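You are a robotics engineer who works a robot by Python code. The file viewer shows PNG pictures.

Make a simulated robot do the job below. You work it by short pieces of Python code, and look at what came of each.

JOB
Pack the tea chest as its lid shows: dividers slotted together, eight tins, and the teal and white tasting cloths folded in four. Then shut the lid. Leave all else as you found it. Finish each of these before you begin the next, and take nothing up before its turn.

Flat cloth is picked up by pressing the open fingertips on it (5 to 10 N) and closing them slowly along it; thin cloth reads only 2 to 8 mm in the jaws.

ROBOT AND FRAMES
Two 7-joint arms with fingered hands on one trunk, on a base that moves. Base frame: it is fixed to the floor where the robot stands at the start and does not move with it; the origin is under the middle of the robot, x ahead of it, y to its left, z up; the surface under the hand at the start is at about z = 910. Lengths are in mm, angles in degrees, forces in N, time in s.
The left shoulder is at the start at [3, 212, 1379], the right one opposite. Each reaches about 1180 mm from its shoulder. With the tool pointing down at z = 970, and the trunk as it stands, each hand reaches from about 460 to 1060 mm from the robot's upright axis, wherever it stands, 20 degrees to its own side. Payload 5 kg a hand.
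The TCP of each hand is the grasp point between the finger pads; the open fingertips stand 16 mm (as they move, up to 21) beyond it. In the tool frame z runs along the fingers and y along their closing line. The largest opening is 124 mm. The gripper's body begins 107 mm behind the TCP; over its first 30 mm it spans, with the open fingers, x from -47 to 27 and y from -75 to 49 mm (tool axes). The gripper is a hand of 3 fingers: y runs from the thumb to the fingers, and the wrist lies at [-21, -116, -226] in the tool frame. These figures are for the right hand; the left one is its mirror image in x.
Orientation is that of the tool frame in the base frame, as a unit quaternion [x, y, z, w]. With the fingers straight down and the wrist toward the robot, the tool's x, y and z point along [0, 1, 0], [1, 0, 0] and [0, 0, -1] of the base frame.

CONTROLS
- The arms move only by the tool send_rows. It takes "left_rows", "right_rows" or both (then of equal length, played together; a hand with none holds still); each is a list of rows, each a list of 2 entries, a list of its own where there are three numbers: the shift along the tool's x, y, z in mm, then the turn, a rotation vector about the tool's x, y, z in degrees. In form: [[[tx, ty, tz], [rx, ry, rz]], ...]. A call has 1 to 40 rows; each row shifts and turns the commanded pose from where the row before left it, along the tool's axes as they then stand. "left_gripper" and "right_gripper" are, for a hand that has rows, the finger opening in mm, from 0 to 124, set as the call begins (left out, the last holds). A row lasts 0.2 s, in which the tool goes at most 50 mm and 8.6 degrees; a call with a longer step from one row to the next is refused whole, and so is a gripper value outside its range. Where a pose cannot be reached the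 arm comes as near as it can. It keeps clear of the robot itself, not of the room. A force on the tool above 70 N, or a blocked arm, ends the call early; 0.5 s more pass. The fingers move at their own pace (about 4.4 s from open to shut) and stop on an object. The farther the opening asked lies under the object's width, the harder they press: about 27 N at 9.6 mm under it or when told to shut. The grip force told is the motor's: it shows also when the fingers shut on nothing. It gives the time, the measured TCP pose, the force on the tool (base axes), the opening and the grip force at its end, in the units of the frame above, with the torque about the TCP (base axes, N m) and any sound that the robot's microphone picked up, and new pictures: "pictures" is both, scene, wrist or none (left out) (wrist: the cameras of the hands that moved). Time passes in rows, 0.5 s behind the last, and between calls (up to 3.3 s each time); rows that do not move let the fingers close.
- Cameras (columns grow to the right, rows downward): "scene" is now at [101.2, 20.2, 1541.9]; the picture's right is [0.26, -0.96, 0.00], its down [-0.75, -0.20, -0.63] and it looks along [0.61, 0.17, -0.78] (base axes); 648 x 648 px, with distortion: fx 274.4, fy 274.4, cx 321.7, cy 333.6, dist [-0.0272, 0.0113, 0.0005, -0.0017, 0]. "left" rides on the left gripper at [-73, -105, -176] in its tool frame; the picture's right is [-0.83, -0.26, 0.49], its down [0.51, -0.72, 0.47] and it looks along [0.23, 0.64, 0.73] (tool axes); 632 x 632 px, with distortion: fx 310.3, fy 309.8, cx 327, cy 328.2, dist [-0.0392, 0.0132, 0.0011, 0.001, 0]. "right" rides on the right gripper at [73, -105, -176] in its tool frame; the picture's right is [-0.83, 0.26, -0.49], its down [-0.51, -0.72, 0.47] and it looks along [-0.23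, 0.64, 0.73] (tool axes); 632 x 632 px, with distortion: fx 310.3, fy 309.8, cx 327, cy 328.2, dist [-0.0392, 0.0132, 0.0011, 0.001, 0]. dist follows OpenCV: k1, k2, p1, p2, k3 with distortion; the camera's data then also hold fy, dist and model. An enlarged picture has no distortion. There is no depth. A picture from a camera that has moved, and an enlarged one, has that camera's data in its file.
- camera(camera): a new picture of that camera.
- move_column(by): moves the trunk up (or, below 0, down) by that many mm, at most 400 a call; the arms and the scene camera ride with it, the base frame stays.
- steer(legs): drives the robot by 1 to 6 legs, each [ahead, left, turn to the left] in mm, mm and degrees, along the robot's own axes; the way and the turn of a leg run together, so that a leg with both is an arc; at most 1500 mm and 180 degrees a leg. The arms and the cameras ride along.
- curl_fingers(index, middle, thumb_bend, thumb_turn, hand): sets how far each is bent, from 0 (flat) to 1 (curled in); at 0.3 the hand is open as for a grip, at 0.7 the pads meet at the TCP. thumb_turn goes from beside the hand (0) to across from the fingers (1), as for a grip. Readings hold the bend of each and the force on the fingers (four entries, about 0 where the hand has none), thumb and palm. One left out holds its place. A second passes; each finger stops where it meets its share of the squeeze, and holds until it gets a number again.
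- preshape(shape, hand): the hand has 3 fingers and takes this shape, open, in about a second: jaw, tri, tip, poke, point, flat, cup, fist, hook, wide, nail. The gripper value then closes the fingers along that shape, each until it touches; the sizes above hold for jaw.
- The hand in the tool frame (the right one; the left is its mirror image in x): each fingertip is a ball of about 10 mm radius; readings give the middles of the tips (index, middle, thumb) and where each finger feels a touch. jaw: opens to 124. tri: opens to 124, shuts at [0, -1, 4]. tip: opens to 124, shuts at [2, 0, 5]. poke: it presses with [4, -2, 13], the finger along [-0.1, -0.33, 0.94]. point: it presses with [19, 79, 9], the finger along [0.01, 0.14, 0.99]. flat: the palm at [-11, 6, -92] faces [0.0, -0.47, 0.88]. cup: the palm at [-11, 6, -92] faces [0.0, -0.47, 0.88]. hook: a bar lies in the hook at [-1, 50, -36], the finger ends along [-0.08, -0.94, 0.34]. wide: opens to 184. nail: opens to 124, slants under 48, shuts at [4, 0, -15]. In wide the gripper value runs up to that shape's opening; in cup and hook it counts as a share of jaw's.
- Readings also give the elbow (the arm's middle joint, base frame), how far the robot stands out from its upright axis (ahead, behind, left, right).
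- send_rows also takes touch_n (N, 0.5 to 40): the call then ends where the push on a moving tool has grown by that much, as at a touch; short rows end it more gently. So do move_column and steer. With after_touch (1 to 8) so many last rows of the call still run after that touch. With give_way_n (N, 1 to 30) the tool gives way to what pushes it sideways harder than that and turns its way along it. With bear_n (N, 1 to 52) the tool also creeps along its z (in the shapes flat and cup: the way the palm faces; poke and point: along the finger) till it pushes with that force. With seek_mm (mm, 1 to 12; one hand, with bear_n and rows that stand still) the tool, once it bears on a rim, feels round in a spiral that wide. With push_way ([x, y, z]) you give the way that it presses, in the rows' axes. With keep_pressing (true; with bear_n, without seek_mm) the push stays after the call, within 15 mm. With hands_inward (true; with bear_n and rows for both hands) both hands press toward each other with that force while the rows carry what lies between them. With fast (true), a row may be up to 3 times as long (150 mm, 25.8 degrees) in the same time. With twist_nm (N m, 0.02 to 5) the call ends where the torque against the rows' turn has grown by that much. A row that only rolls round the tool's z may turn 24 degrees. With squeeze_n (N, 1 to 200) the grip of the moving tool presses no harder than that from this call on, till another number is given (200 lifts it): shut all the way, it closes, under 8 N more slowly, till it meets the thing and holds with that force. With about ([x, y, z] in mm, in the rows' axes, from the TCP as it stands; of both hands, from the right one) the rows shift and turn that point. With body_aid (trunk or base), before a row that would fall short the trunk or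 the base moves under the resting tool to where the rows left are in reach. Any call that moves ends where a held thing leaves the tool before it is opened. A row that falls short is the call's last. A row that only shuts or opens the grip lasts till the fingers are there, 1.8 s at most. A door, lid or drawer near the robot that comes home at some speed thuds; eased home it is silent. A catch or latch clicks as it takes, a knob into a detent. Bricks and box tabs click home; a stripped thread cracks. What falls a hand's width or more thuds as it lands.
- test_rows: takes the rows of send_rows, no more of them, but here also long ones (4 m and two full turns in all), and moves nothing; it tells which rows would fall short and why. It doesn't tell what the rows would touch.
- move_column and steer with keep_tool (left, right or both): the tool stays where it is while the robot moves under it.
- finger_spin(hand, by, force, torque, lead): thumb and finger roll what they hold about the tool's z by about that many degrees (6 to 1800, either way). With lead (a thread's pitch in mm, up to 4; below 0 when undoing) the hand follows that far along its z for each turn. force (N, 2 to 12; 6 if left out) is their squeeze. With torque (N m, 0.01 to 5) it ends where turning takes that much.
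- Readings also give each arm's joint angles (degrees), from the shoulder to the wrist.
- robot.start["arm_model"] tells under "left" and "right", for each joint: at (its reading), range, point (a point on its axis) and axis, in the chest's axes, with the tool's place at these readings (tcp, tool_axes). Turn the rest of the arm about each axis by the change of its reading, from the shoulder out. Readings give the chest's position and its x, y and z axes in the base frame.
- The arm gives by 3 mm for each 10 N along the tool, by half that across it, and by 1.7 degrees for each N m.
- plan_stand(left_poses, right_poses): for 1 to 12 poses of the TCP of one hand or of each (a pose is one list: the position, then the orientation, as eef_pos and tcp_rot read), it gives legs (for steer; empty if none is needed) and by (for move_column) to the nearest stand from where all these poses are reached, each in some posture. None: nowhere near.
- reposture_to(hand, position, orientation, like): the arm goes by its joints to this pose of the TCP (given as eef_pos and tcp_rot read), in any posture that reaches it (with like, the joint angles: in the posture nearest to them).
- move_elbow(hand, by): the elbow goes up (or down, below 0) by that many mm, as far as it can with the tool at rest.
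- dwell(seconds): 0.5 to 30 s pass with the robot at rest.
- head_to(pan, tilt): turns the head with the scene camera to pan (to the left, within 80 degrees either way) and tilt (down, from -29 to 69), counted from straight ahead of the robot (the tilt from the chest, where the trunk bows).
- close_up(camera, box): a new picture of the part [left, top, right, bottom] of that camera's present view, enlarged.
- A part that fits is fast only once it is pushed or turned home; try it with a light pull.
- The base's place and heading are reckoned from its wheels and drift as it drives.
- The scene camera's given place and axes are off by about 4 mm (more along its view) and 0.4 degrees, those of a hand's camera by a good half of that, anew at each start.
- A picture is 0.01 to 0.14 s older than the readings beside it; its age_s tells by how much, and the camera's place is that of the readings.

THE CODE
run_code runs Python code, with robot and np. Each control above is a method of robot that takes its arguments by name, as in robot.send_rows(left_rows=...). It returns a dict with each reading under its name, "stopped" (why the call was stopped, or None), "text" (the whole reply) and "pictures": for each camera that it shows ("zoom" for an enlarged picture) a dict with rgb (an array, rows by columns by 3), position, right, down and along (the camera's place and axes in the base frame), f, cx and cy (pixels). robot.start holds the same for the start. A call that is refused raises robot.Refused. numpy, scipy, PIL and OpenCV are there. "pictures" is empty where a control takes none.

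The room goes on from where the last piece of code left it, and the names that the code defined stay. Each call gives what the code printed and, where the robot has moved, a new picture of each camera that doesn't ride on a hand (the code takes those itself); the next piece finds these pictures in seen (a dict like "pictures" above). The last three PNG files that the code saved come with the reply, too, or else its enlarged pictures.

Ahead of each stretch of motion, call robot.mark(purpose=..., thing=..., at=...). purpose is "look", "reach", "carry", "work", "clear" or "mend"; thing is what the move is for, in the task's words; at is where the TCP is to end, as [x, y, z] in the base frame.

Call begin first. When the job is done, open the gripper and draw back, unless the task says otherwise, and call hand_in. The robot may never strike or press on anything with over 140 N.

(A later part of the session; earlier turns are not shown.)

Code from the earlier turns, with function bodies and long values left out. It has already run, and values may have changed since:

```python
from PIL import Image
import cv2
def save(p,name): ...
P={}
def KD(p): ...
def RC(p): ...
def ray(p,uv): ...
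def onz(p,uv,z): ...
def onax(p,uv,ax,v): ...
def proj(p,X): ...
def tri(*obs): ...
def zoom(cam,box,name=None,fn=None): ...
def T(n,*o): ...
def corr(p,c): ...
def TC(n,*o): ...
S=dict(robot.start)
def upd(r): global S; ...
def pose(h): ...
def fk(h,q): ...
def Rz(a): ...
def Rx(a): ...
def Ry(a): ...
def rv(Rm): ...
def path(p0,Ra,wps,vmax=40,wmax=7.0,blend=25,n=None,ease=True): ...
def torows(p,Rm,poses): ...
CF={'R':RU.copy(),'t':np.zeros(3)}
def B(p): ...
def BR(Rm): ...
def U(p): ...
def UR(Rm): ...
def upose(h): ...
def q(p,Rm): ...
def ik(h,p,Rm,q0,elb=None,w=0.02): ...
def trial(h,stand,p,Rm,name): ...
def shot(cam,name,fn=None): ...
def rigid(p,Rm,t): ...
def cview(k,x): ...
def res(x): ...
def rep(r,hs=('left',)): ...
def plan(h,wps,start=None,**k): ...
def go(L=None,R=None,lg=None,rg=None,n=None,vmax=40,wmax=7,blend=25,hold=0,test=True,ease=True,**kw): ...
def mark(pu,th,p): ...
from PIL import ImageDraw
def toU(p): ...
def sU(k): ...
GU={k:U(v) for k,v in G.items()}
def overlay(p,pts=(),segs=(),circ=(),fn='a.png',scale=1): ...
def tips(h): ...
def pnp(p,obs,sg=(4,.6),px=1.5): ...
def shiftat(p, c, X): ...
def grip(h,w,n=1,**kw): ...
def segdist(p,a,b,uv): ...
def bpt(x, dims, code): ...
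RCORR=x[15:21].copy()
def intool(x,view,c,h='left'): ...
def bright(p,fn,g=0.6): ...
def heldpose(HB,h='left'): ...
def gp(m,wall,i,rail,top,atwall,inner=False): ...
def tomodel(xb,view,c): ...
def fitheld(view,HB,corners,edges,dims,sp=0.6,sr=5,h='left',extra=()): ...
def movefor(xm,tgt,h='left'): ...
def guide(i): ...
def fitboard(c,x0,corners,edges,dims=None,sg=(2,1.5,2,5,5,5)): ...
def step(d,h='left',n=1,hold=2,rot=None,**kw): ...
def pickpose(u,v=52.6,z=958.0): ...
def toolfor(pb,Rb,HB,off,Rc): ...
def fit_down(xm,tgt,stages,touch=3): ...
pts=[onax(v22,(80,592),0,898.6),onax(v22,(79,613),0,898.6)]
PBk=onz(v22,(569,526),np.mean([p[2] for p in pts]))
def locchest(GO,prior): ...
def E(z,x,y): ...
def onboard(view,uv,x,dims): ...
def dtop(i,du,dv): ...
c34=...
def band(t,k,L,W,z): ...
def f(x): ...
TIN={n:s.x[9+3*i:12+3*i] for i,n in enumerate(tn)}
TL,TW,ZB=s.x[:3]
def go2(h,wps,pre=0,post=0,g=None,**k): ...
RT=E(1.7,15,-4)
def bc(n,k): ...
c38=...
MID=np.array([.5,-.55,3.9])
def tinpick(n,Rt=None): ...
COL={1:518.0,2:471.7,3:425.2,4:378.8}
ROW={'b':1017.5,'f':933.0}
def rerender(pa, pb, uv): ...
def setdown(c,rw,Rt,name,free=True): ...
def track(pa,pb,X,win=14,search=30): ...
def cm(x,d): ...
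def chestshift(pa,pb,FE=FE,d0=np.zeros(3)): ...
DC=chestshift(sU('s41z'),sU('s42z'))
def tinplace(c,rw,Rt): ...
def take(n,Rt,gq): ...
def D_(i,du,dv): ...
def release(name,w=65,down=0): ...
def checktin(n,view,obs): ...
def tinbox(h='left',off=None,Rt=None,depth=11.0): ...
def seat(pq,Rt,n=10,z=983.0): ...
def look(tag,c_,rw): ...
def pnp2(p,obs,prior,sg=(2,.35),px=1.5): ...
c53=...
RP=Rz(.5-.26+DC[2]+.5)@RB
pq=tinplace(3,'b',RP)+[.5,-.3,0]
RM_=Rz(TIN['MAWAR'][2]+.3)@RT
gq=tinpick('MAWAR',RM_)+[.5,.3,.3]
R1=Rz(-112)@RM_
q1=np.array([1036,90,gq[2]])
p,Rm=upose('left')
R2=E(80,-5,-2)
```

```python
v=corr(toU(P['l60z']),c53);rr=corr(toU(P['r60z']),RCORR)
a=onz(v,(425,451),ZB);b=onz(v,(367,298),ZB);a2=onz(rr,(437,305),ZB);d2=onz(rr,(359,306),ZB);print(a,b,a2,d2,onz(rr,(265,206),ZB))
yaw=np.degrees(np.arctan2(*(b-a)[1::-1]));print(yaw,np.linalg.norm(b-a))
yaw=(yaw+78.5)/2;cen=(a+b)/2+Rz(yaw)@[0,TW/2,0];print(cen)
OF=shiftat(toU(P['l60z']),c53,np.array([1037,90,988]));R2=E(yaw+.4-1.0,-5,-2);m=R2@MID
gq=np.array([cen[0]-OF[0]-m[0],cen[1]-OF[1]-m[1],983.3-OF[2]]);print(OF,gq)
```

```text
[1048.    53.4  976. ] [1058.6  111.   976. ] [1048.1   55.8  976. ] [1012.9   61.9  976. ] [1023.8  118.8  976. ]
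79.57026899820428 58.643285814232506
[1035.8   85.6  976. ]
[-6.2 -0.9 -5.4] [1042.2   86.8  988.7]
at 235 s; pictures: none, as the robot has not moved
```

```python
take('MAWAR',R2,gq)
zoom('left',[220,270,520,570],'l61z');GS=upose('left')
RP=Rz(-yaw+DC[2]-.26+.5)@R2;m=RP@MID;x=cm([ROW['f'],COL[3],0],DC)
OFFL=shiftat(toU(P['l34b']),c34,np.array([935,425,985]));print(OFFL)
pq=np.array([x[0]-OFFL[0]-m[0],x[1]-OFFL[1]-m[1],983.3-3-OFFL[2]]);print(pq)
mark('carry','MAWAR tin',pq)
go(L=[(gq+[-5,0,70],R2),([965,200,1074],Rz(45)@RP),(pq+[0,-60,88],RP),(pq+[0,0,82],RP),(pq+[0,0,54],RP)],blend=14,vmax=36,hold=1)
print(S['left_fingertips'])
bright(zoom('left',[220,270,520,570],'l62z'),'a.png',.7);bright(zoom('scene',[205,218,295,308],'s62z'),'b.png',.8)
```

```text
left U [1042.3   87.   989.1] eul(z,x,y) [78.67 -4.78 -2.25] F [0.2 0.1 0.6] Tq [-0.05  0.07  0.02] gap 68.6 gf 0.1 elb [ 587.7  113.2 1053.1] q [  50    2  -30   78  -20 -112   84]
stopped: None | ["left joints allow a turn about the tool's z of: [270.0, -50.0]"]
left U [1042.3   87.1  989.1] eul(z,x,y) [78.67 -4.78 -2.25] F [0.3 0.1 0.7] Tq [-0.07  0.1   0.03] gap 53.5 gf 10.2 elb [ 587.7  113.2 1053.1] q [  50    2  -30   78  -20 -112   84]
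stopped: None | ["left joints allow a turn about the tool's z of: [270.0, -50.0]"]
[[0.2, 36.3, 5.0], [12.6, -4.4, -65.8], [0.5, -39.2, 3.9]] [10.2, 0.1, 0.1, 0.0, 10.1, 0.0]
[[0.9, 29.3, 5.1], None, [-0.3, -31.4, 3.8]]
[-0.3  1.4 -4. ]
[936.4 420.7 984.3]
left U [ 937.2  421.7 1036.2] eul(z,x,y) [ 0.64 -5.22 -1.97] F [-0.3 -0.4 -0.5] Tq [ 0.08 -0.    0.05] gap 53.4 gf 9.5 elb [ 425.9  365.  1063. ] q [ 38  35   0  88  45 -82  -6]
stopped: None | ["left joints allow a turn about the tool's z of: [160.0, -210.0]"]
[[0.2, 36.3, 5.0], [12.0, -3.2, -70.2], [0.5, -39.2, 3.9]]
at 242 s; pictures: scene, a.png, b.png
```

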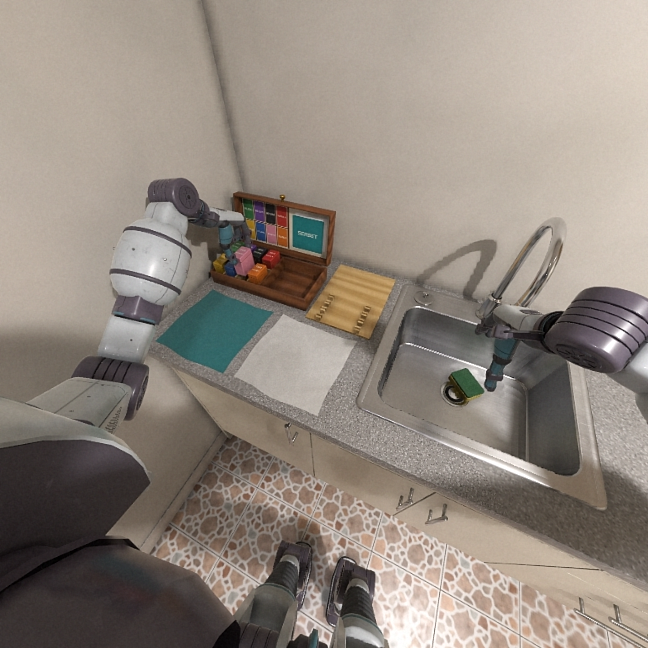

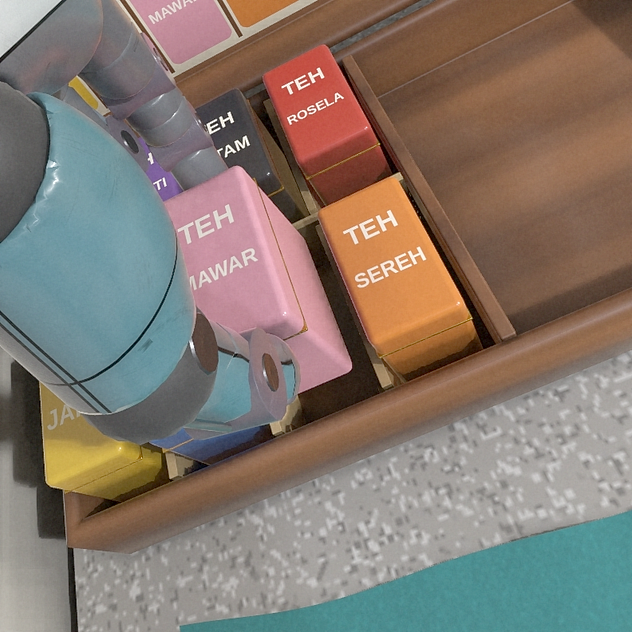

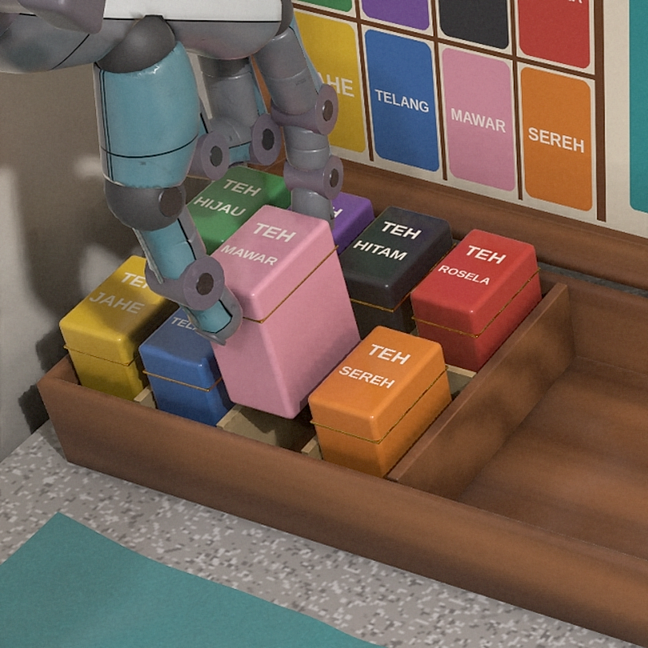

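```python
v=toU(P['l62z'])
c62,e=pnp2(v,[(cm(pts[0],DC),(503,340)),(cm(pts[1],DC),(515,335)),(cm(PBk,DC),(341,59)),(cm([976.3,359.6,958.8],DC),(402,178)),(D_(3,78.4,1.85),(262,103))],c34)
print(np.array2string(c62,precision=2),e);v=corr(v,c62);sv=sU('s62z')
FR=tri((v,(305,329)),(sv,(263,321)));BR_=tri((v,(258,183)),(sv,(336,247)));BT=tri((v,(353,371)),(sv,(293,419)));print(FR,BR_,BT)
print('cell right side',cm([ROW['f'],COL[3]-21.4,0],DC),'middle',x)
p,Rm=upose('left');print(p+Rm@MID+shiftat(toU(P['l62z']),c62,p))
```

```text
[ 0.14  3.08 -5.22 -0.71 -0.31  0.33] 0.9473386349335283
(array([ 907.8,  406.6, 1024.2]), array([0.1, 0.1])) (array([ 962.4,  405.1, 1027.8]), array([0.4, 0.4])) (array([909.3, 406.3, 969.7]), array([0.1, 0.1]))
cell right side [936.1 400.8   0. ] middle [935.7 422.2   0. ]
[ 937.6  423.3 1026.9]
at 242 s; pictures: none, as the robot has not moved
```

```python
RP=Rz(1.0)@RP;pq=np.array([935.8,420.6,985.0])
seat(pq,RP,z=984.6) if False else None
r=go(L=[([pq[0],pq[1],1028],RP),([pq[0],pq[1],984.5],RP)],n=10,blend=4,touch_n=7);print(S['left_finger forces'])
assert upose('left')[0][2]<988
release('MAWAR',64);print(S['left_finger forces'])
zoom('scene',[145,275,370,420],'s63z','a.png');zoom('scene',[150,280,280,380],'s63t','b.png');zoom('scene',[228,305,362,420],'s63w','c.png')
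```

```text
left U [936.8 420.  984.8] eul(z,x,y) [ 1.53 -5.17 -2.02] F [ 0.2 -0.5  0.5] Tq [0.03 0.08 0.02] gap 53.4 gf 9.8 elb [ 410.8  354.7 1045. ] q [ 34  34   0  86  43 -77  -7]
stopped: None | ["left joints allow a turn about the tool's z of: [160.0, -210.0]"]
[10.1, 0.0, 0.1, 0.0, 10.0, 0.0]
left U [936.6 420.2 984.5] eul(z,x,y) [ 1.62 -5.17 -2.01] F [-0.  -0.2  0.2] Tq [0.03 0.02 0.02] gap 64.9 gf 0.0 elb [ 410.8  354.7 1045. ] q [ 34  34   0  86  43 -77  -7]
stopped: None | ["left joints allow a turn about the tool's z of: [160.0, -210.0]"]
[[0.3, 41.8, 5.2], [12.3, -4.9, -58.9], [0.1, -43.8, 3.6]] [0.0, 0.1, 0.1, 0.0, 0.0, 0.1]
[0.0, 0.1, 0.1, 0.0, 0.0, 0.1]
at 247 s; pictures: scene, a.png, b.png, c.png
```

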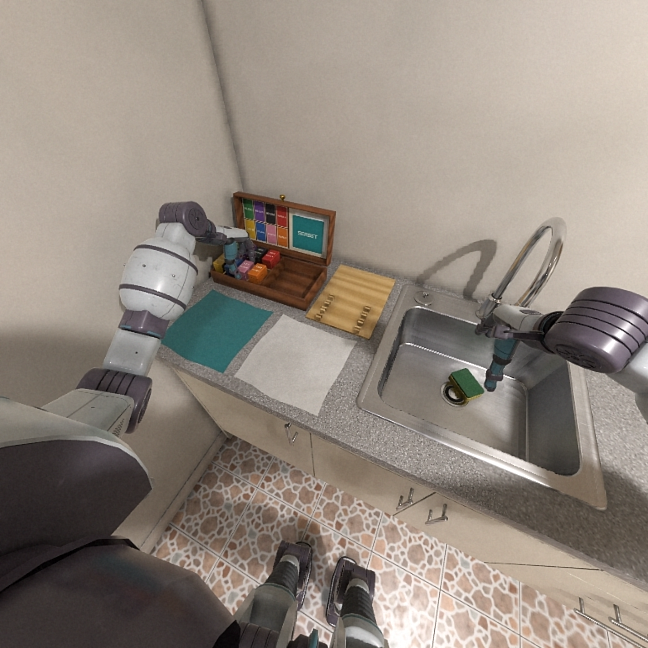

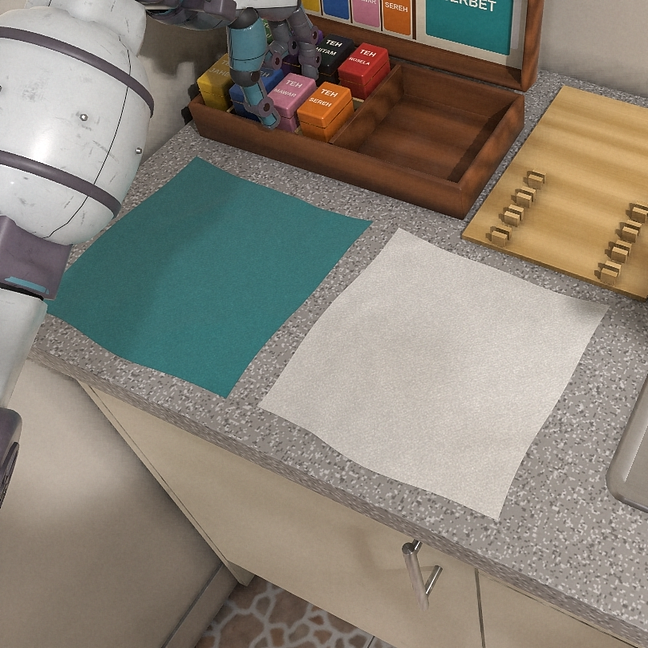

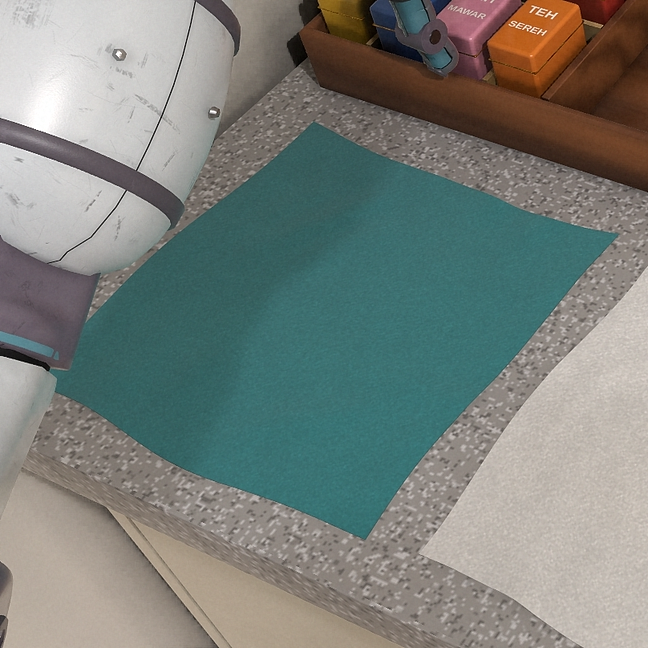

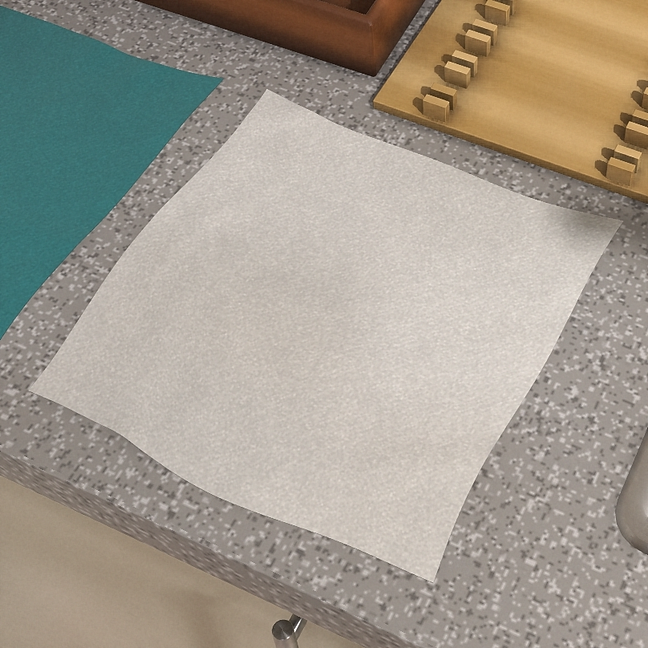

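```python
def clothmask(p,kind):
    hsv=cv2.cvtColor(cv2.GaussianBlur(p['rgb'],(0,0),1.2),cv2.COLOR_RGB2HSV)
    if kind=='teal':m=(hsv[...,0]>78)&(hsv[...,0]<100)&(hsv[...,1]>70)
    else:m=(hsv[...,1]<35)&(hsv[...,2]>165)
    m=cv2.morphologyEx(m.astype(np.uint8),cv2.MORPH_OPEN,np.ones((7,7),np.uint8));m=cv2.morphologyEx(m,cv2.MORPH_CLOSE,np.ones((5,5),np.uint8))
    return max(cv2.findContours(m,cv2.RETR_EXTERNAL,cv2.CHAIN_APPROX_NONE)[0],key=cv2.contourArea)[:,0]
def topview(p,u0,u1,v0,v1,z=913.5,sc=2.0,fn=None,grid=50):
    us=np.arange(u1,u0,-1/sc);vs=np.arange(v1,v0,-1/sc);Uu,Vv=np.meshgrid(us,vs,indexing='ij')
    uv=proj(p,np.c_[Uu.ravel(),Vv.ravel(),np.full(Uu.size,z)]).reshape(*Uu.shape,2).astype(np.float32)
    im=cv2.remap(p['rgb'],uv[...,0],uv[...,1],cv2.INTER_CUBIC);I=Image.fromarray(im);d=ImageDraw.Draw(I)
    for u in range(int(np.ceil(u0/grid)*grid),int(u1),grid):
        d.text((2,(u1-u)*sc-10),str(u),fill='red')
        for v in range(int(np.ceil(v0/grid)*grid),int(v1),grid):
            x,y=(v1-v)*sc,(u1-u)*sc;d.line([x-3,y,x+3,y],fill='red');d.line([x,y-3,x,y+3],fill='red')
    for v in range(int(np.ceil(v0/grid)*grid),int(v1),grid):d.text(((v1-v)*sc+2,2),str(v),fill='red')
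    if fn:I.save(fn)
    return im
topview(sU('s63z'),550,920,-60,580,sc=1.6,fn='a.png')
sv=sU('s63w');W0=np.array([onz(sv,uv,913.5) for uv in[(28,389),(435,582),(622,221),(268,89)]]);print(W0)
C=np.array([onz(sv,uv,913.5) for uv in clothmask(sv,'white')[::4].astype(float)])
for v in(215,28):
    k=np.abs(C[:,1]-v)<5;print(v,C[k,0].min(),C[k,0].max(),(C[k,0].min()+C[k,0].max())/2)
RL=E(0,-4,-1.3);RR=E(0,4,-1.3)
for nm,Lw,Rw in[('white',[([850,330,1040],RL),([731,216,932],RL),([790,216,1070],RL),([700,216,935],E(0,-4,-15))],[([725,26,1000],RR),([725,26,932],RR),([790,26,1070],RR),([700,26,935],E(0,4,-15))]),
   ('teal',[([850,430,1040],RL),([731,480,932],E(0,7,-1))],[([725,295,1000],E(0,12,-1)),([725,295,932],E(0,12,-1))])]:
    print(nm,robot.test_rows(left_rows=plan('left',Lw,n=36),right_rows=plan('right',Rw,n=36))['text'])
```

```text
[[607.2 248.6 913.5]
 [601.3   0.3 913.5]
 [850.8  -5.9 913.5]
 [857.  241.4 913.5]]
215 606.6309236759336 853.2374080304198 729.9341658531766
28 600.522672015107 844.7984469714829 722.660559493295
white every row is in reach
left fingertips at the last pose, as now bent (base frame): [[695.0, 339.0, 942.0], [632.0, 344.0, 991.0], [614.0, 323.0, 922.0]]
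right fingertips at the last pose, as now bent (base frame): [[753.0, 164.0, 951.0], [758.0, 140.0, 948.0], [617.0, 134.0, 915.0]]
teal every row is in reach
left fingertips at the last pose, as now bent (base frame): [[680.0, 604.0, 929.0], [632.0, 600.0, 994.0], [596.0, 589.0, 929.0]]
right fingertips at the last pose, as now bent (base frame): [[733.0, 435.0, 932.0], [738.0, 411.0, 926.0], [594.0, 402.0, 930.0]]
at 247 s; pictures: scene, a.png
```

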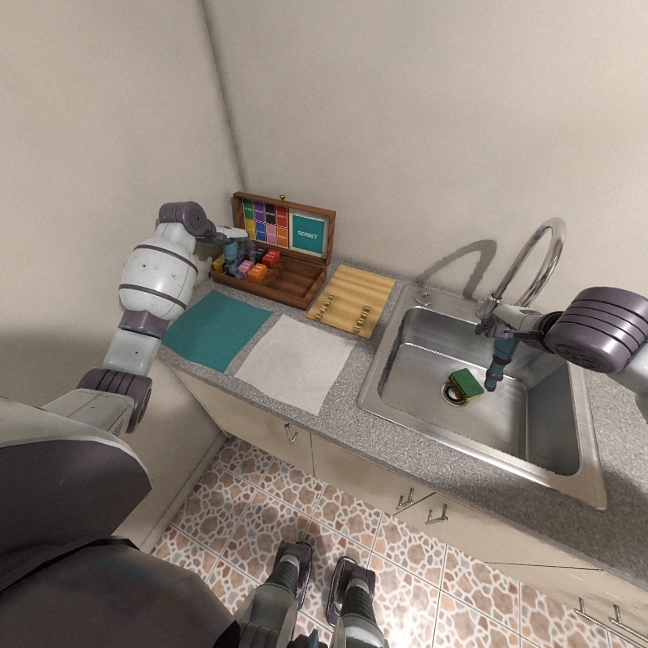

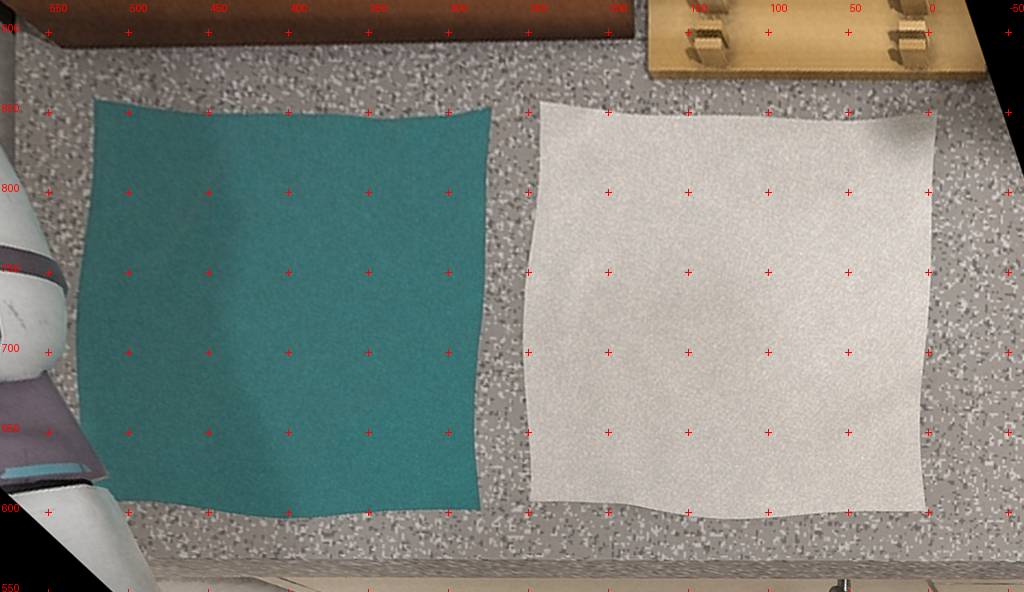

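```python
RL=E(-2.5,-4,-1.3);RR=E(-2,4,-1.3)
p,Rm=upose('left')
mark('clear','MAWAR tin',[850,340,1035])
go2('left',[(p+[0,0,45],Rm),([850,340,1035],RL)],blend=16)
r=upd(robot.preshape(shape='jaw',hand='left'))
mark('reach','white tasting cloth',[732,217,932])
go(L=[([745,230,1000],RL),([732.5,217,950],RL)],R=[([745,-40,1020],RR),([723,29,952],RR)],lg=52,rg=52,n=16,blend=20)
print(S['left_fingertips'],S['right_fingertips'])
zoom('scene',[228,290,362,424],'s64z');overlay(sU('s64z'),circ=[(t,10) for t in tips('left')+tips('right')],fn='a.png');shot('left','l64','b.png');shot('right','r64','c.png')
```

```text
left U [ 850.1  340.2 1035.8] eul(z,x,y) [-2.18 -3.92 -1.61] F [ 0.1 -0.2  0.1] Tq [0.03 0.02 0.02] gap 64.8 gf 0.1 elb [ 353.2  359.4 1024.1] q [ 26  36   3 108  45 -86   1]
stopped: None | ["left joints allow a turn about the tool's z of: [190.0, -70.0]"]
left U [731.6 216.3 952.2] eul(z,x,y) [-2.65 -4.21 -1.12] F [-0.1 -0.1  0.6] Tq [0.02 0.02 0.  ] gap 52.3 gf 0.1 elb [222.2 301.5 968. ] q [  5  31   3 128  36 -83   8]
right U [722.9  28.9 952.7] eul(z,x,y) [-2.06  4.19 -1.66] F [-0.  -0.1  0. ] Tq [ 0.02 -0.    0.01] gap 52.2 gf 0.0 elb [ 663.2 -427.4 1058. ] q [  52   19  -77  123   10 -110   92]
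stopped: None | ["left joints allow a turn about the tool's z of: [220.0, -60.0]", "right joints allow a turn about the tool's z of: [10.0, -280.0]"]
[[-8.2, 34.1, 5.6], [14.8, 35.7, 4.6], [0.1, -37.2, 3.1]] [[7.6, 35.0, 5.0], [-15.3, 34.9, 5.2], [0.3, -37.3, 3.9]]
at 255 s; pictures: scene, a.png, b.png, c.png
```

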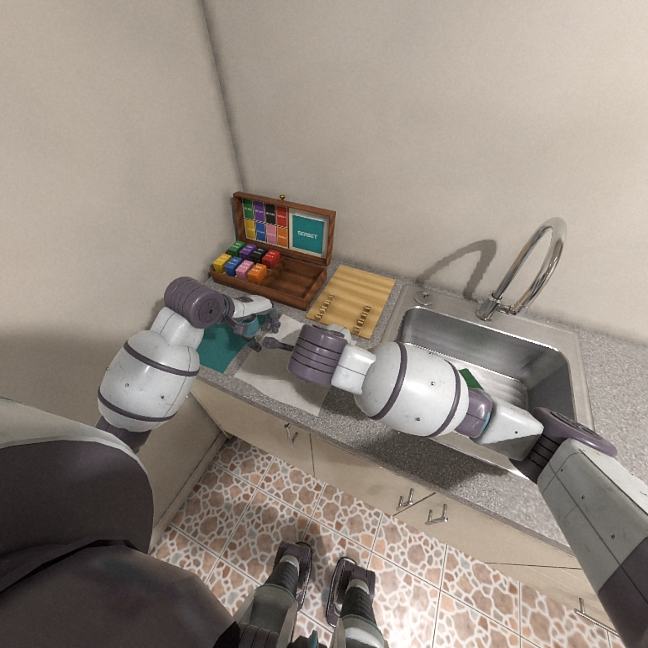

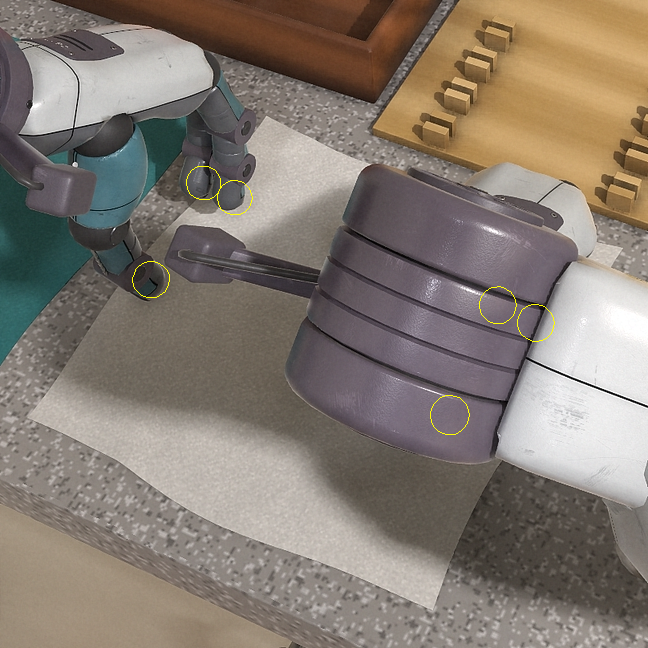

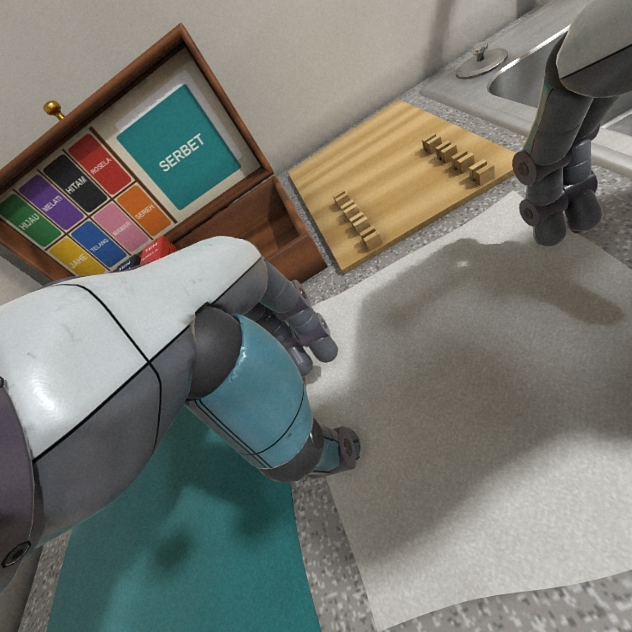

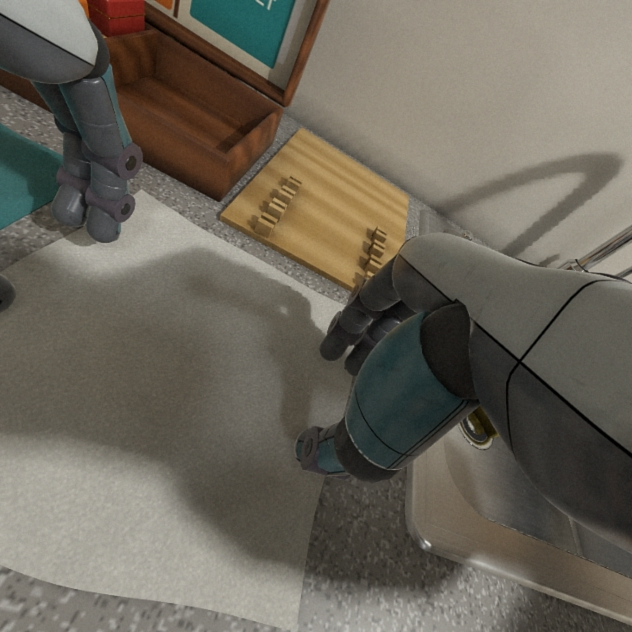

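```python
a=topview(toU(P['l64']),570,900,-40,300,z=916.3,fn='a.png');b=topview(toU(P['r64']),570,900,-40,300,z=918,fn='b.png')
cl,e=pnp(toU(P['l64']),[('rackFL',(341,274)),(W0[0],(377,631)),(W0[2],(519,190)),(cm(GU['cFRb'],DC),(328,265))]);print(shiftat(toU(P['l64']),cl,np.array([731,216,930])),e)
cr,e=pnp(toU(P['r64']),[('rackFL',(219,216)),(W0[3],(142,189)),(W0[1],(298,632)),(cm(GU['cFRb'],DC),(222,199))]);print(shiftat(toU(P['r64']),cr,np.array([723,29,930])),e)
```

```text
[-1.7  3.9  0.7] 1.8409580498710572
[ 1.1 -0.8 -7.6] 1.1487362087886352
at 255 s; pictures: a.png, b.png
```

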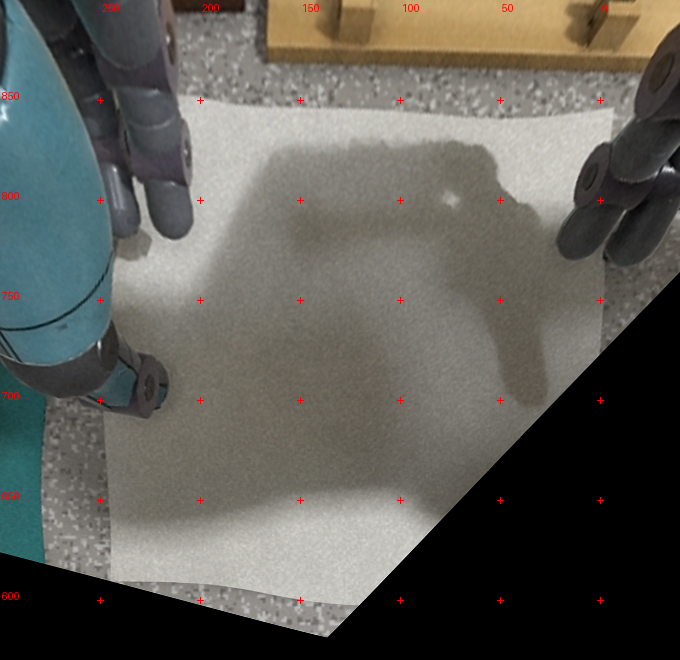

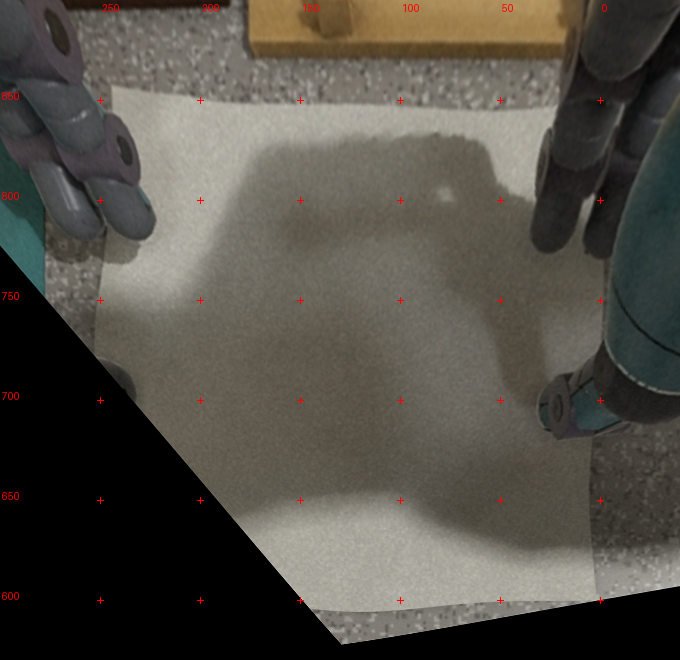

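```python
Z=[[0,0,0],[0,0,0]]
def rowsd(h,d,n):
    p,Rm=pose(h);t=Rm.T@(CF['R'].T@np.array(d,float))/n;return [[list(map(float,t)),[0,0,0]]]*n
def both(L,R,**kw):
    r=upd(robot.send_rows(left_rows=L,right_rows=R,**kw));rep(r,('left','right'))
    for h in('left','right'):print(h,S[h+'_fingertips'],S[h+'_finger forces'])
    return r
mark('work','white tasting cloth',[732,217,928])
r=both(rowsd('left',[1,0,-14],2)+[Z]*6,rowsd('right',[0,0,-10],2)+[Z]*6,bear_n=7)
zoom('left',[230,280,480,530],'l65z','a.png');zoom('right',[200,280,450,530],'r65z','b.png')
```

```text
left U [732.7 215.9 927.4] eul(z,x,y) [-2.74 -4.06 -1.29] F [1.  0.5 8.2] Tq [ 0.09  0.05 -0.03] gap 52.4 gf 0.0 elb [213.2 295.2 965.1] q [  3  30   2 126  34 -80   7]
right U [722.9  29.9 928.6] eul(z,x,y) [-2.07  4.3  -1.26] F [-0.6  0.   8. ] Tq [-0.03  0.29 -0.01] gap 52.1 gf 0.2 elb [ 653.3 -431.8 1048.9] q [  50   20  -78  121    9 -107   92]
stopped: None | ["left joints allow a turn about the tool's z of: [220.0, -50.0]", "right joints allow a turn about the tool's z of: [10.0, -280.0]"]
left [[-8.2, 34.1, 5.6], [14.8, 35.6, 3.9], [0.1, -37.2, 3.1]] [0.0, 0.0, 0.0, 0.0, 0.5, 0.0]
right [[7.6, 35.0, 5.0], [-15.3, 34.9, 5.2], [-0.2, -36.6, 3.5]] [0.0, 0.0, 0.1, 0.1, 0.1, 0.0]
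at 256 s; pictures: scene, a.png, b.png
```

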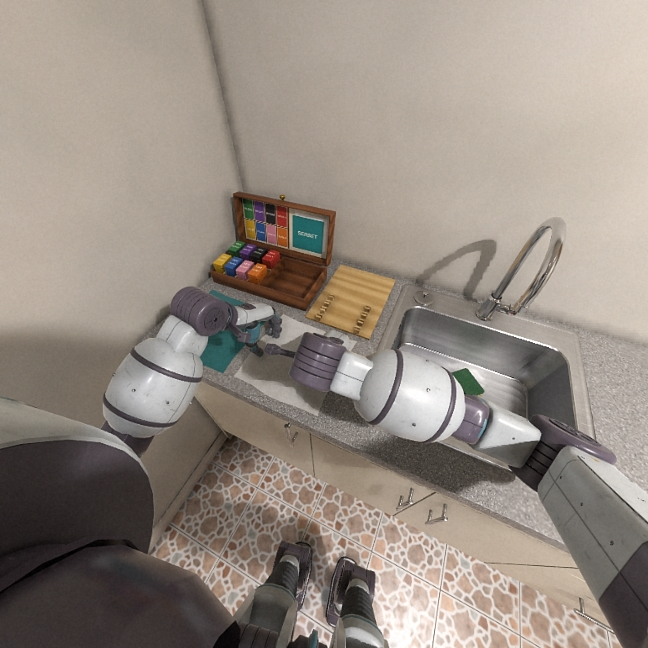

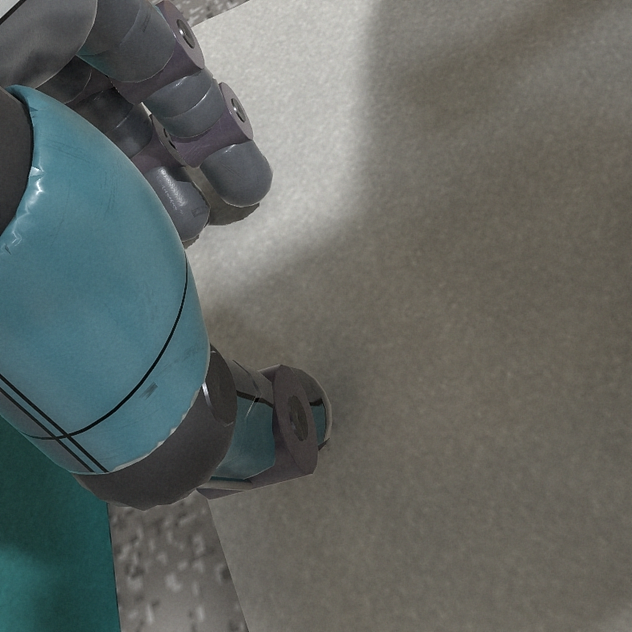

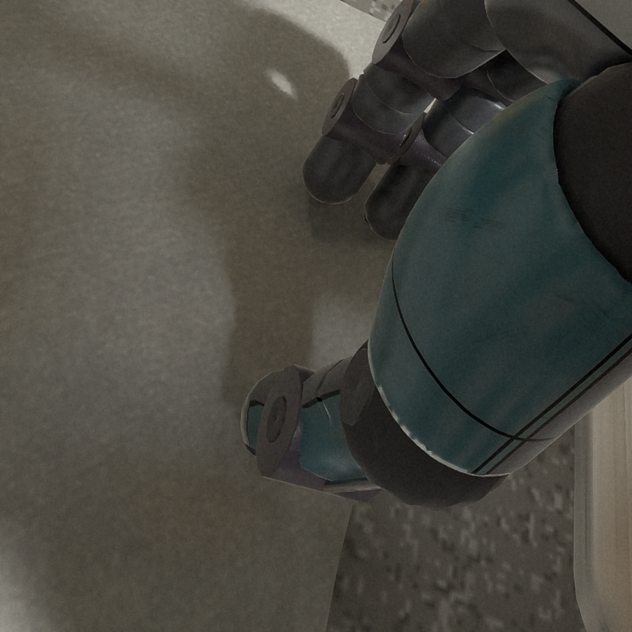

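```python
def rowr(h,rot,n=1,d=(0,0,0)):
    p,Rm=pose(h);f=lambda a:list(map(float,Rm.T@(CF['R'].T@np.array(a,float))/n));return [[f(d),f(rot)]]*n
r=both([Z]*5,rowr('right',[0,1.8,0])+[Z]*4,bear_n=7)
zoom('right',[200,280,450,530],'r66z','b.png')
```

```text
left U [732.8 215.9 927.9] eul(z,x,y) [-2.65 -4.06 -1.29] F [0.8 0.5 7.3] Tq [0.11 0.02 0.01] gap 51.4 gf 0.0 elb [213.2 295.2 965.1] q [  3  30   2 126  34 -80   7]
right U [723.3  29.8 928.9] eul(z,x,y) [-1.94  4.19 -0.45] F [0.2 1.1 7.8] Tq [-0.14 -0.28  0.03] gap 51.2 gf 0.0 elb [ 653.3 -431.8 1048.9] q [  50   20  -77  121   10 -107   92]
stopped: None | ["left joints allow a turn about the tool's z of: [220.0, -50.0]", "right joints allow a turn about the tool's z of: [10.0, -280.0]"]
left [[-8.2, 34.1, 5.6], [14.8, 34.6, 4.2], [0.0, -37.2, 4.5]] [0.0, 0.1, 0.0, 0.0, 0.3, 0.0]
right [[7.6, 35.0, 5.0], [-16.4, 34.9, 5.0], [-0.2, -36.6, 3.5]] [0.1, 0.0, 0.0, 0.0, 0.1, 0.0]
at 258 s; pictures: scene, b.png
```

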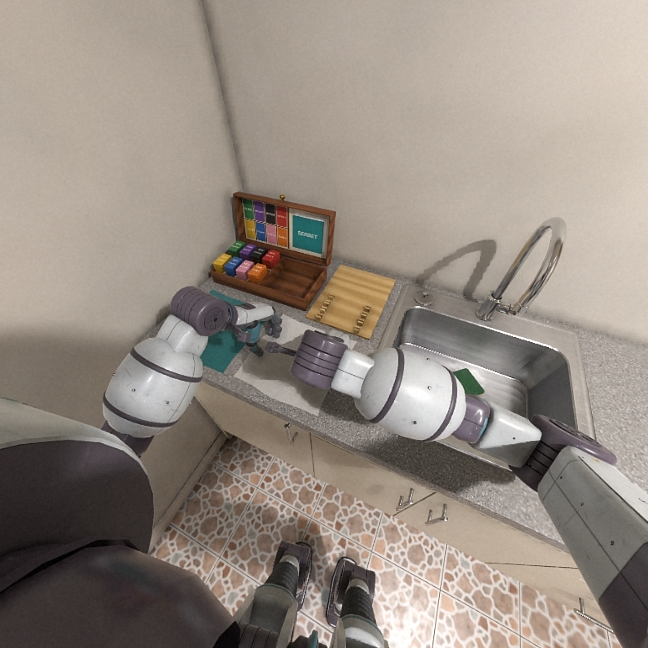

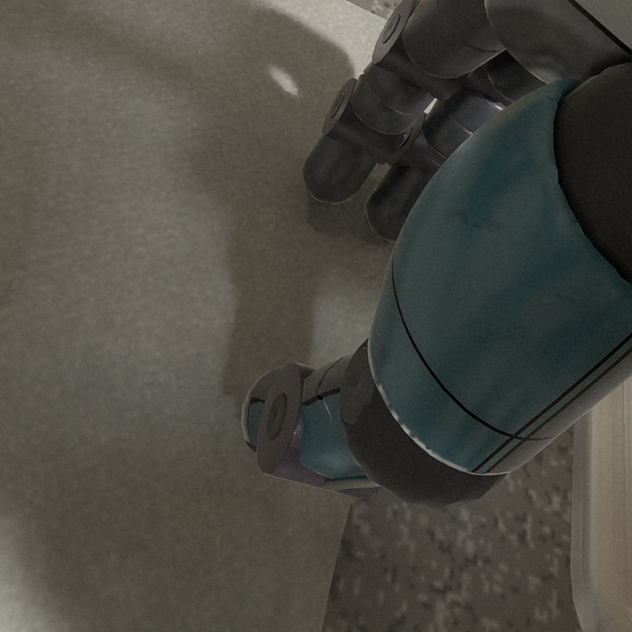

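```python
r=both([Z]*3,rowr('right',[0,-.85,0])+[Z]*2,bear_n=7)
r=both([Z]*13,[Z]*13,bear_n=7,left_gripper=0,right_gripper=0,squeeze_n=18)
shot('left','l67','a.png');shot('right','r67','b.png');zoom('scene',[228,290,362,424],'s67z','c.png')
```

```text
left U [732.8 215.9 927.6] eul(z,x,y) [-2.66 -3.98 -1.38] F [0.2 0.2 5.5] Tq [ 0.12 -0.15  0.01] gap 53.3 gf 0.0 elb [212.  294.3 964.9] q [  3  30   2 126  34 -80   7]
right U [722.9  29.8 928.5] eul(z,x,y) [-1.92  4.07 -1.01] F [-0.7  0.1  6.8] Tq [-0.1  -0.16 -0.01] gap 51.2 gf 0.1 elb [ 653.5 -431.  1049.1] q [  50   20  -78  121    9 -107   92]
stopped: None | ["left joints allow a turn about the tool's z of: [220.0, -50.0]", "right joints allow a turn about the tool's z of: [10.0, -280.0]"]
left [[-8.2, 34.1, 5.6], [14.8, 34.6, 4.2], [0.3, -37.4, 3.3]] [0.0, 0.0, 0.0, 0.0, 0.1, 0.0]
right [[7.6, 35.0, 5.0], [-16.1, 35.8, 5.1], [-0.2, -36.6, 3.5]] [0.0, 0.1, 0.0, 0.1, 0.0, 0.0]
left U [732.7 214.7 927.5] eul(z,x,y) [-2.65 -4.29 -1.03] F [-0.1 -1.9  6. ] Tq [-0.03  0.07  0.04] gap 0.0 gf 18.2 elb [214.1 295.  965.1] q [  3  30   2 126  35 -80   7]
right U [722.8  30.5 927.5] eul(z,x,y) [-1.94  4.18 -0.61] F [-1.1 -0.3  8.1] Tq [0.01 0.12 0.01] gap 0.0 gf 18.3 elb [ 653.3 -431.1 1048.2] q [  50   19  -77  121    9 -107   92]
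stopped: None | ["left joints allow a turn about the tool's z of: [220.0, -50.0]", "right joints allow a turn about the tool's z of: [10.0, -280.0]"]
left [[-10.2, 3.2, 4.9], [15.1, 2.4, 4.0], [1.3, -10.8, 3.6]] [0.0, 0.1, 0.0, 0.0, 3.7, 0.0]
right [[8.5, 2.0, 4.8], [-16.0, 1.2, 2.2], [-2.2, -7.7, 3.6]] [0.1, 0.0, 0.0, 0.0, 0.1, 0.0]
at 264 s; pictures: scene, a.png, b.png, c.png
```

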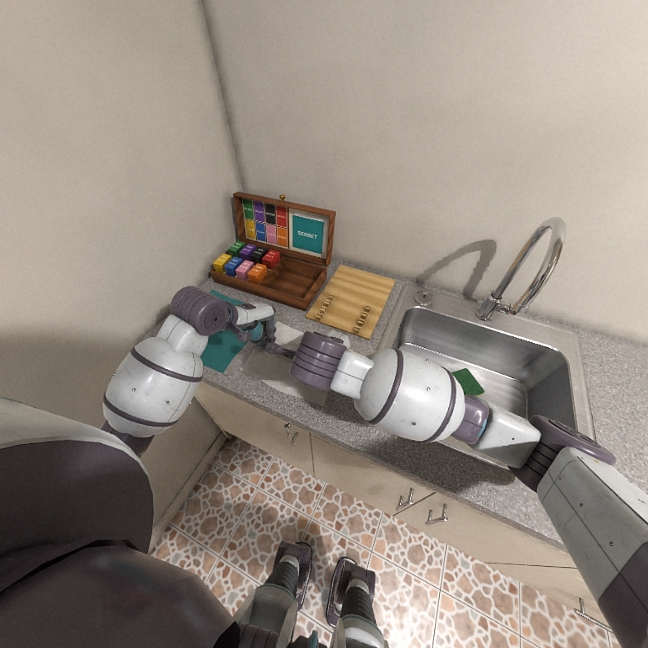

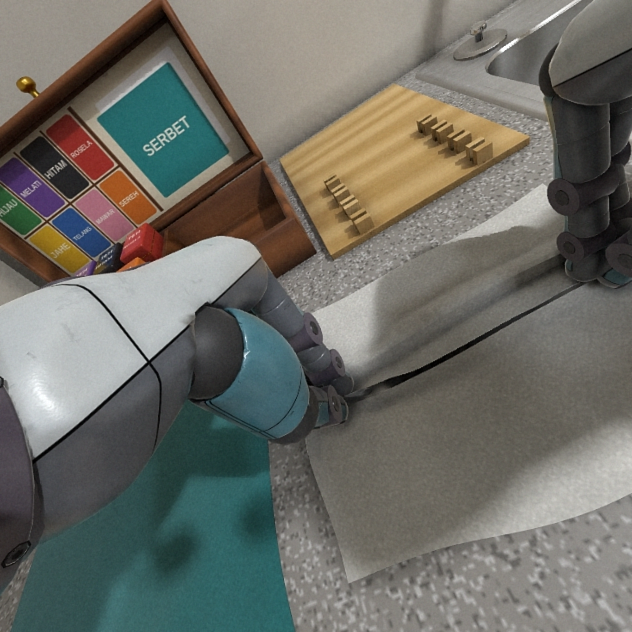

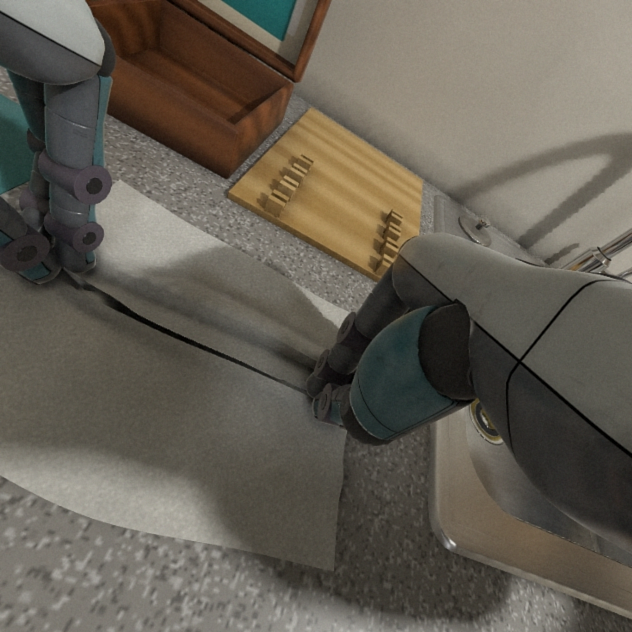

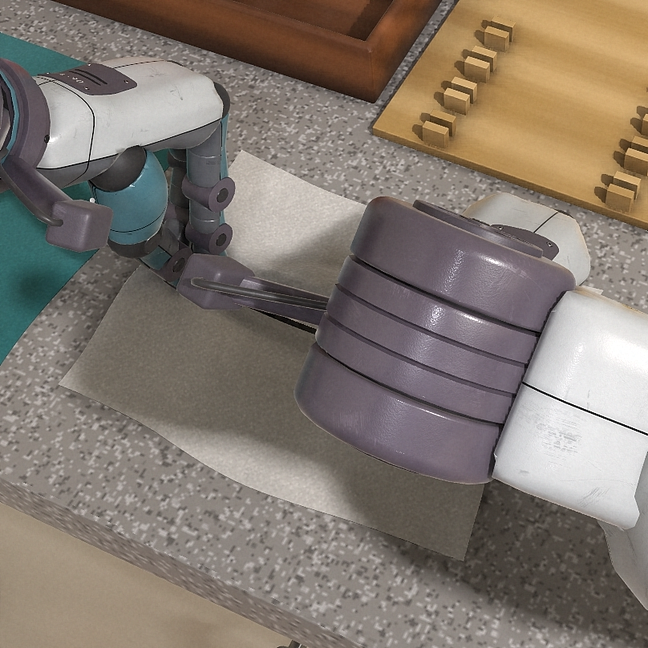

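```python
bright(zoom('left',[280,310,440,470],'l67z'),'a.png');bright(zoom('right',[0,190,160,350],'r67z'),'b.png');bright(zoom('left',[482,190,632,340],'l67y'),'c.png')
sv=sU('s67z');print([onz(sv,uv,913.5) for uv in[(59,385),(466,560),(238,151)]]);print(onz(toU(P['l67']),(545,184),915))
```

```text
[array([630.4, 244.3, 913.5]), array([630.8,  -3.5, 913.5]), array([822.2, 243. , 913.5])]
[810.3  -8.3 915. ]
at 264 s; pictures: a.png, b.png, c.png
```

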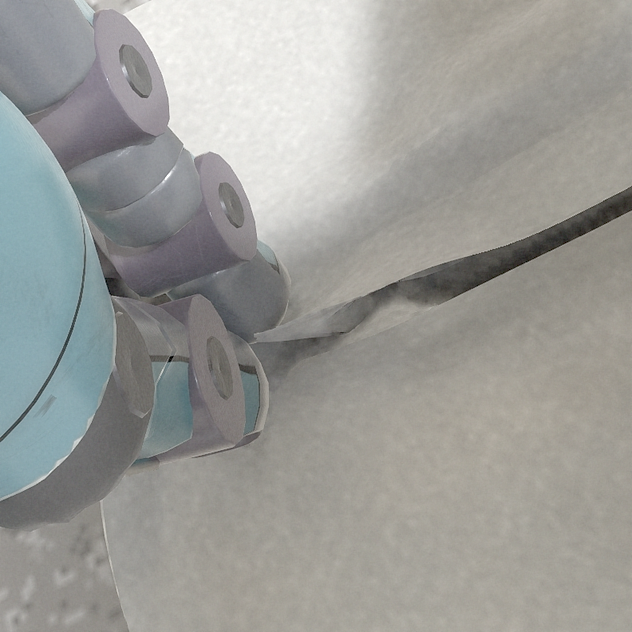

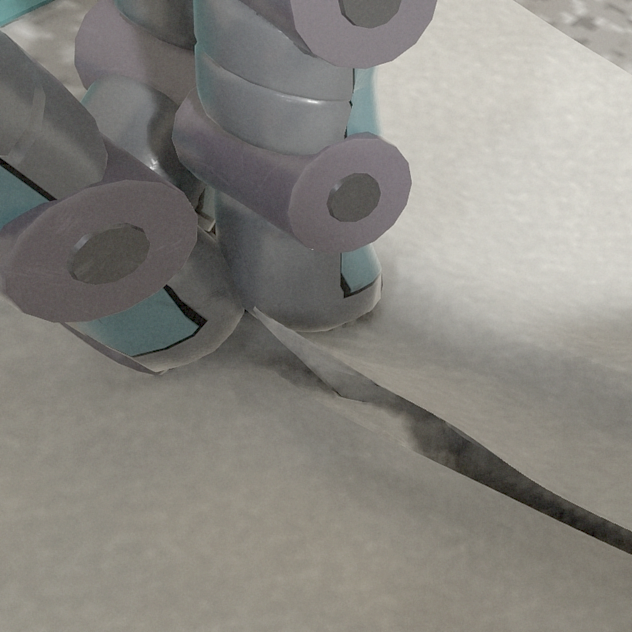

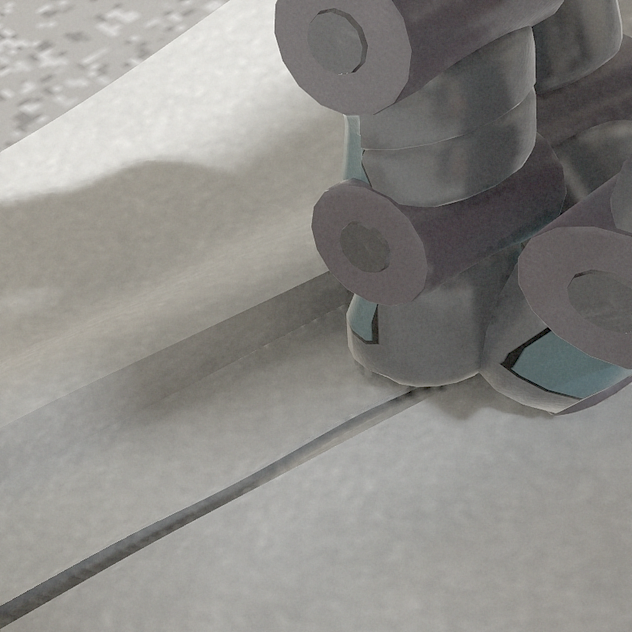

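```python
mark('work','white tasting cloth',[745,215,1065])
r=both(rowsd('left',[0,0,35],5),rowsd('right',[0,0,35],5))
shot('left','l68','a.png');shot('right','r68','b.png');zoom('scene',[228,290,362,424],'s68z','c.png')
```

```text
left U [733.4 215.7 959.8] eul(z,x,y) [-2.65 -4.21 -1.12] F [-0.1 -0.3  0.1] Tq [0.05 0.   0.02] gap 0.0 gf 18.3 elb [228.2 306.6 971.1] q [  5  31   2 128  36 -84   9]
right U [723.9  29.9 960.1] eul(z,x,y) [-1.94  4.1  -0.69] F [-0.2  0.1 -0.1] Tq [-0.02 -0.03 -0.02] gap 0.0 gf 3.4 elb [ 660.7 -424.  1055. ] q [  51   19  -75  123   11 -110   90]
stopped: None | ["left joints allow a turn about the tool's z of: [220.0, -50.0]", "right joints allow a turn about the tool's z of: [10.0, -280.0]"]
left [[-10.2, 3.2, 4.9], [15.1, 2.4, 4.0], [1.3, -10.8, 3.6]] [0.0, 0.1, 0.1, 0.1, 0.0, 0.1]
right [[8.3, 2.7, 4.6], [-14.8, 3.0, 3.2], [-2.3, -9.9, 3.1]] [0.0, 0.0, 0.0, 0.0, 0.0, 0.0]
at 266 s; pictures: scene, a.png, b.png, c.png
```

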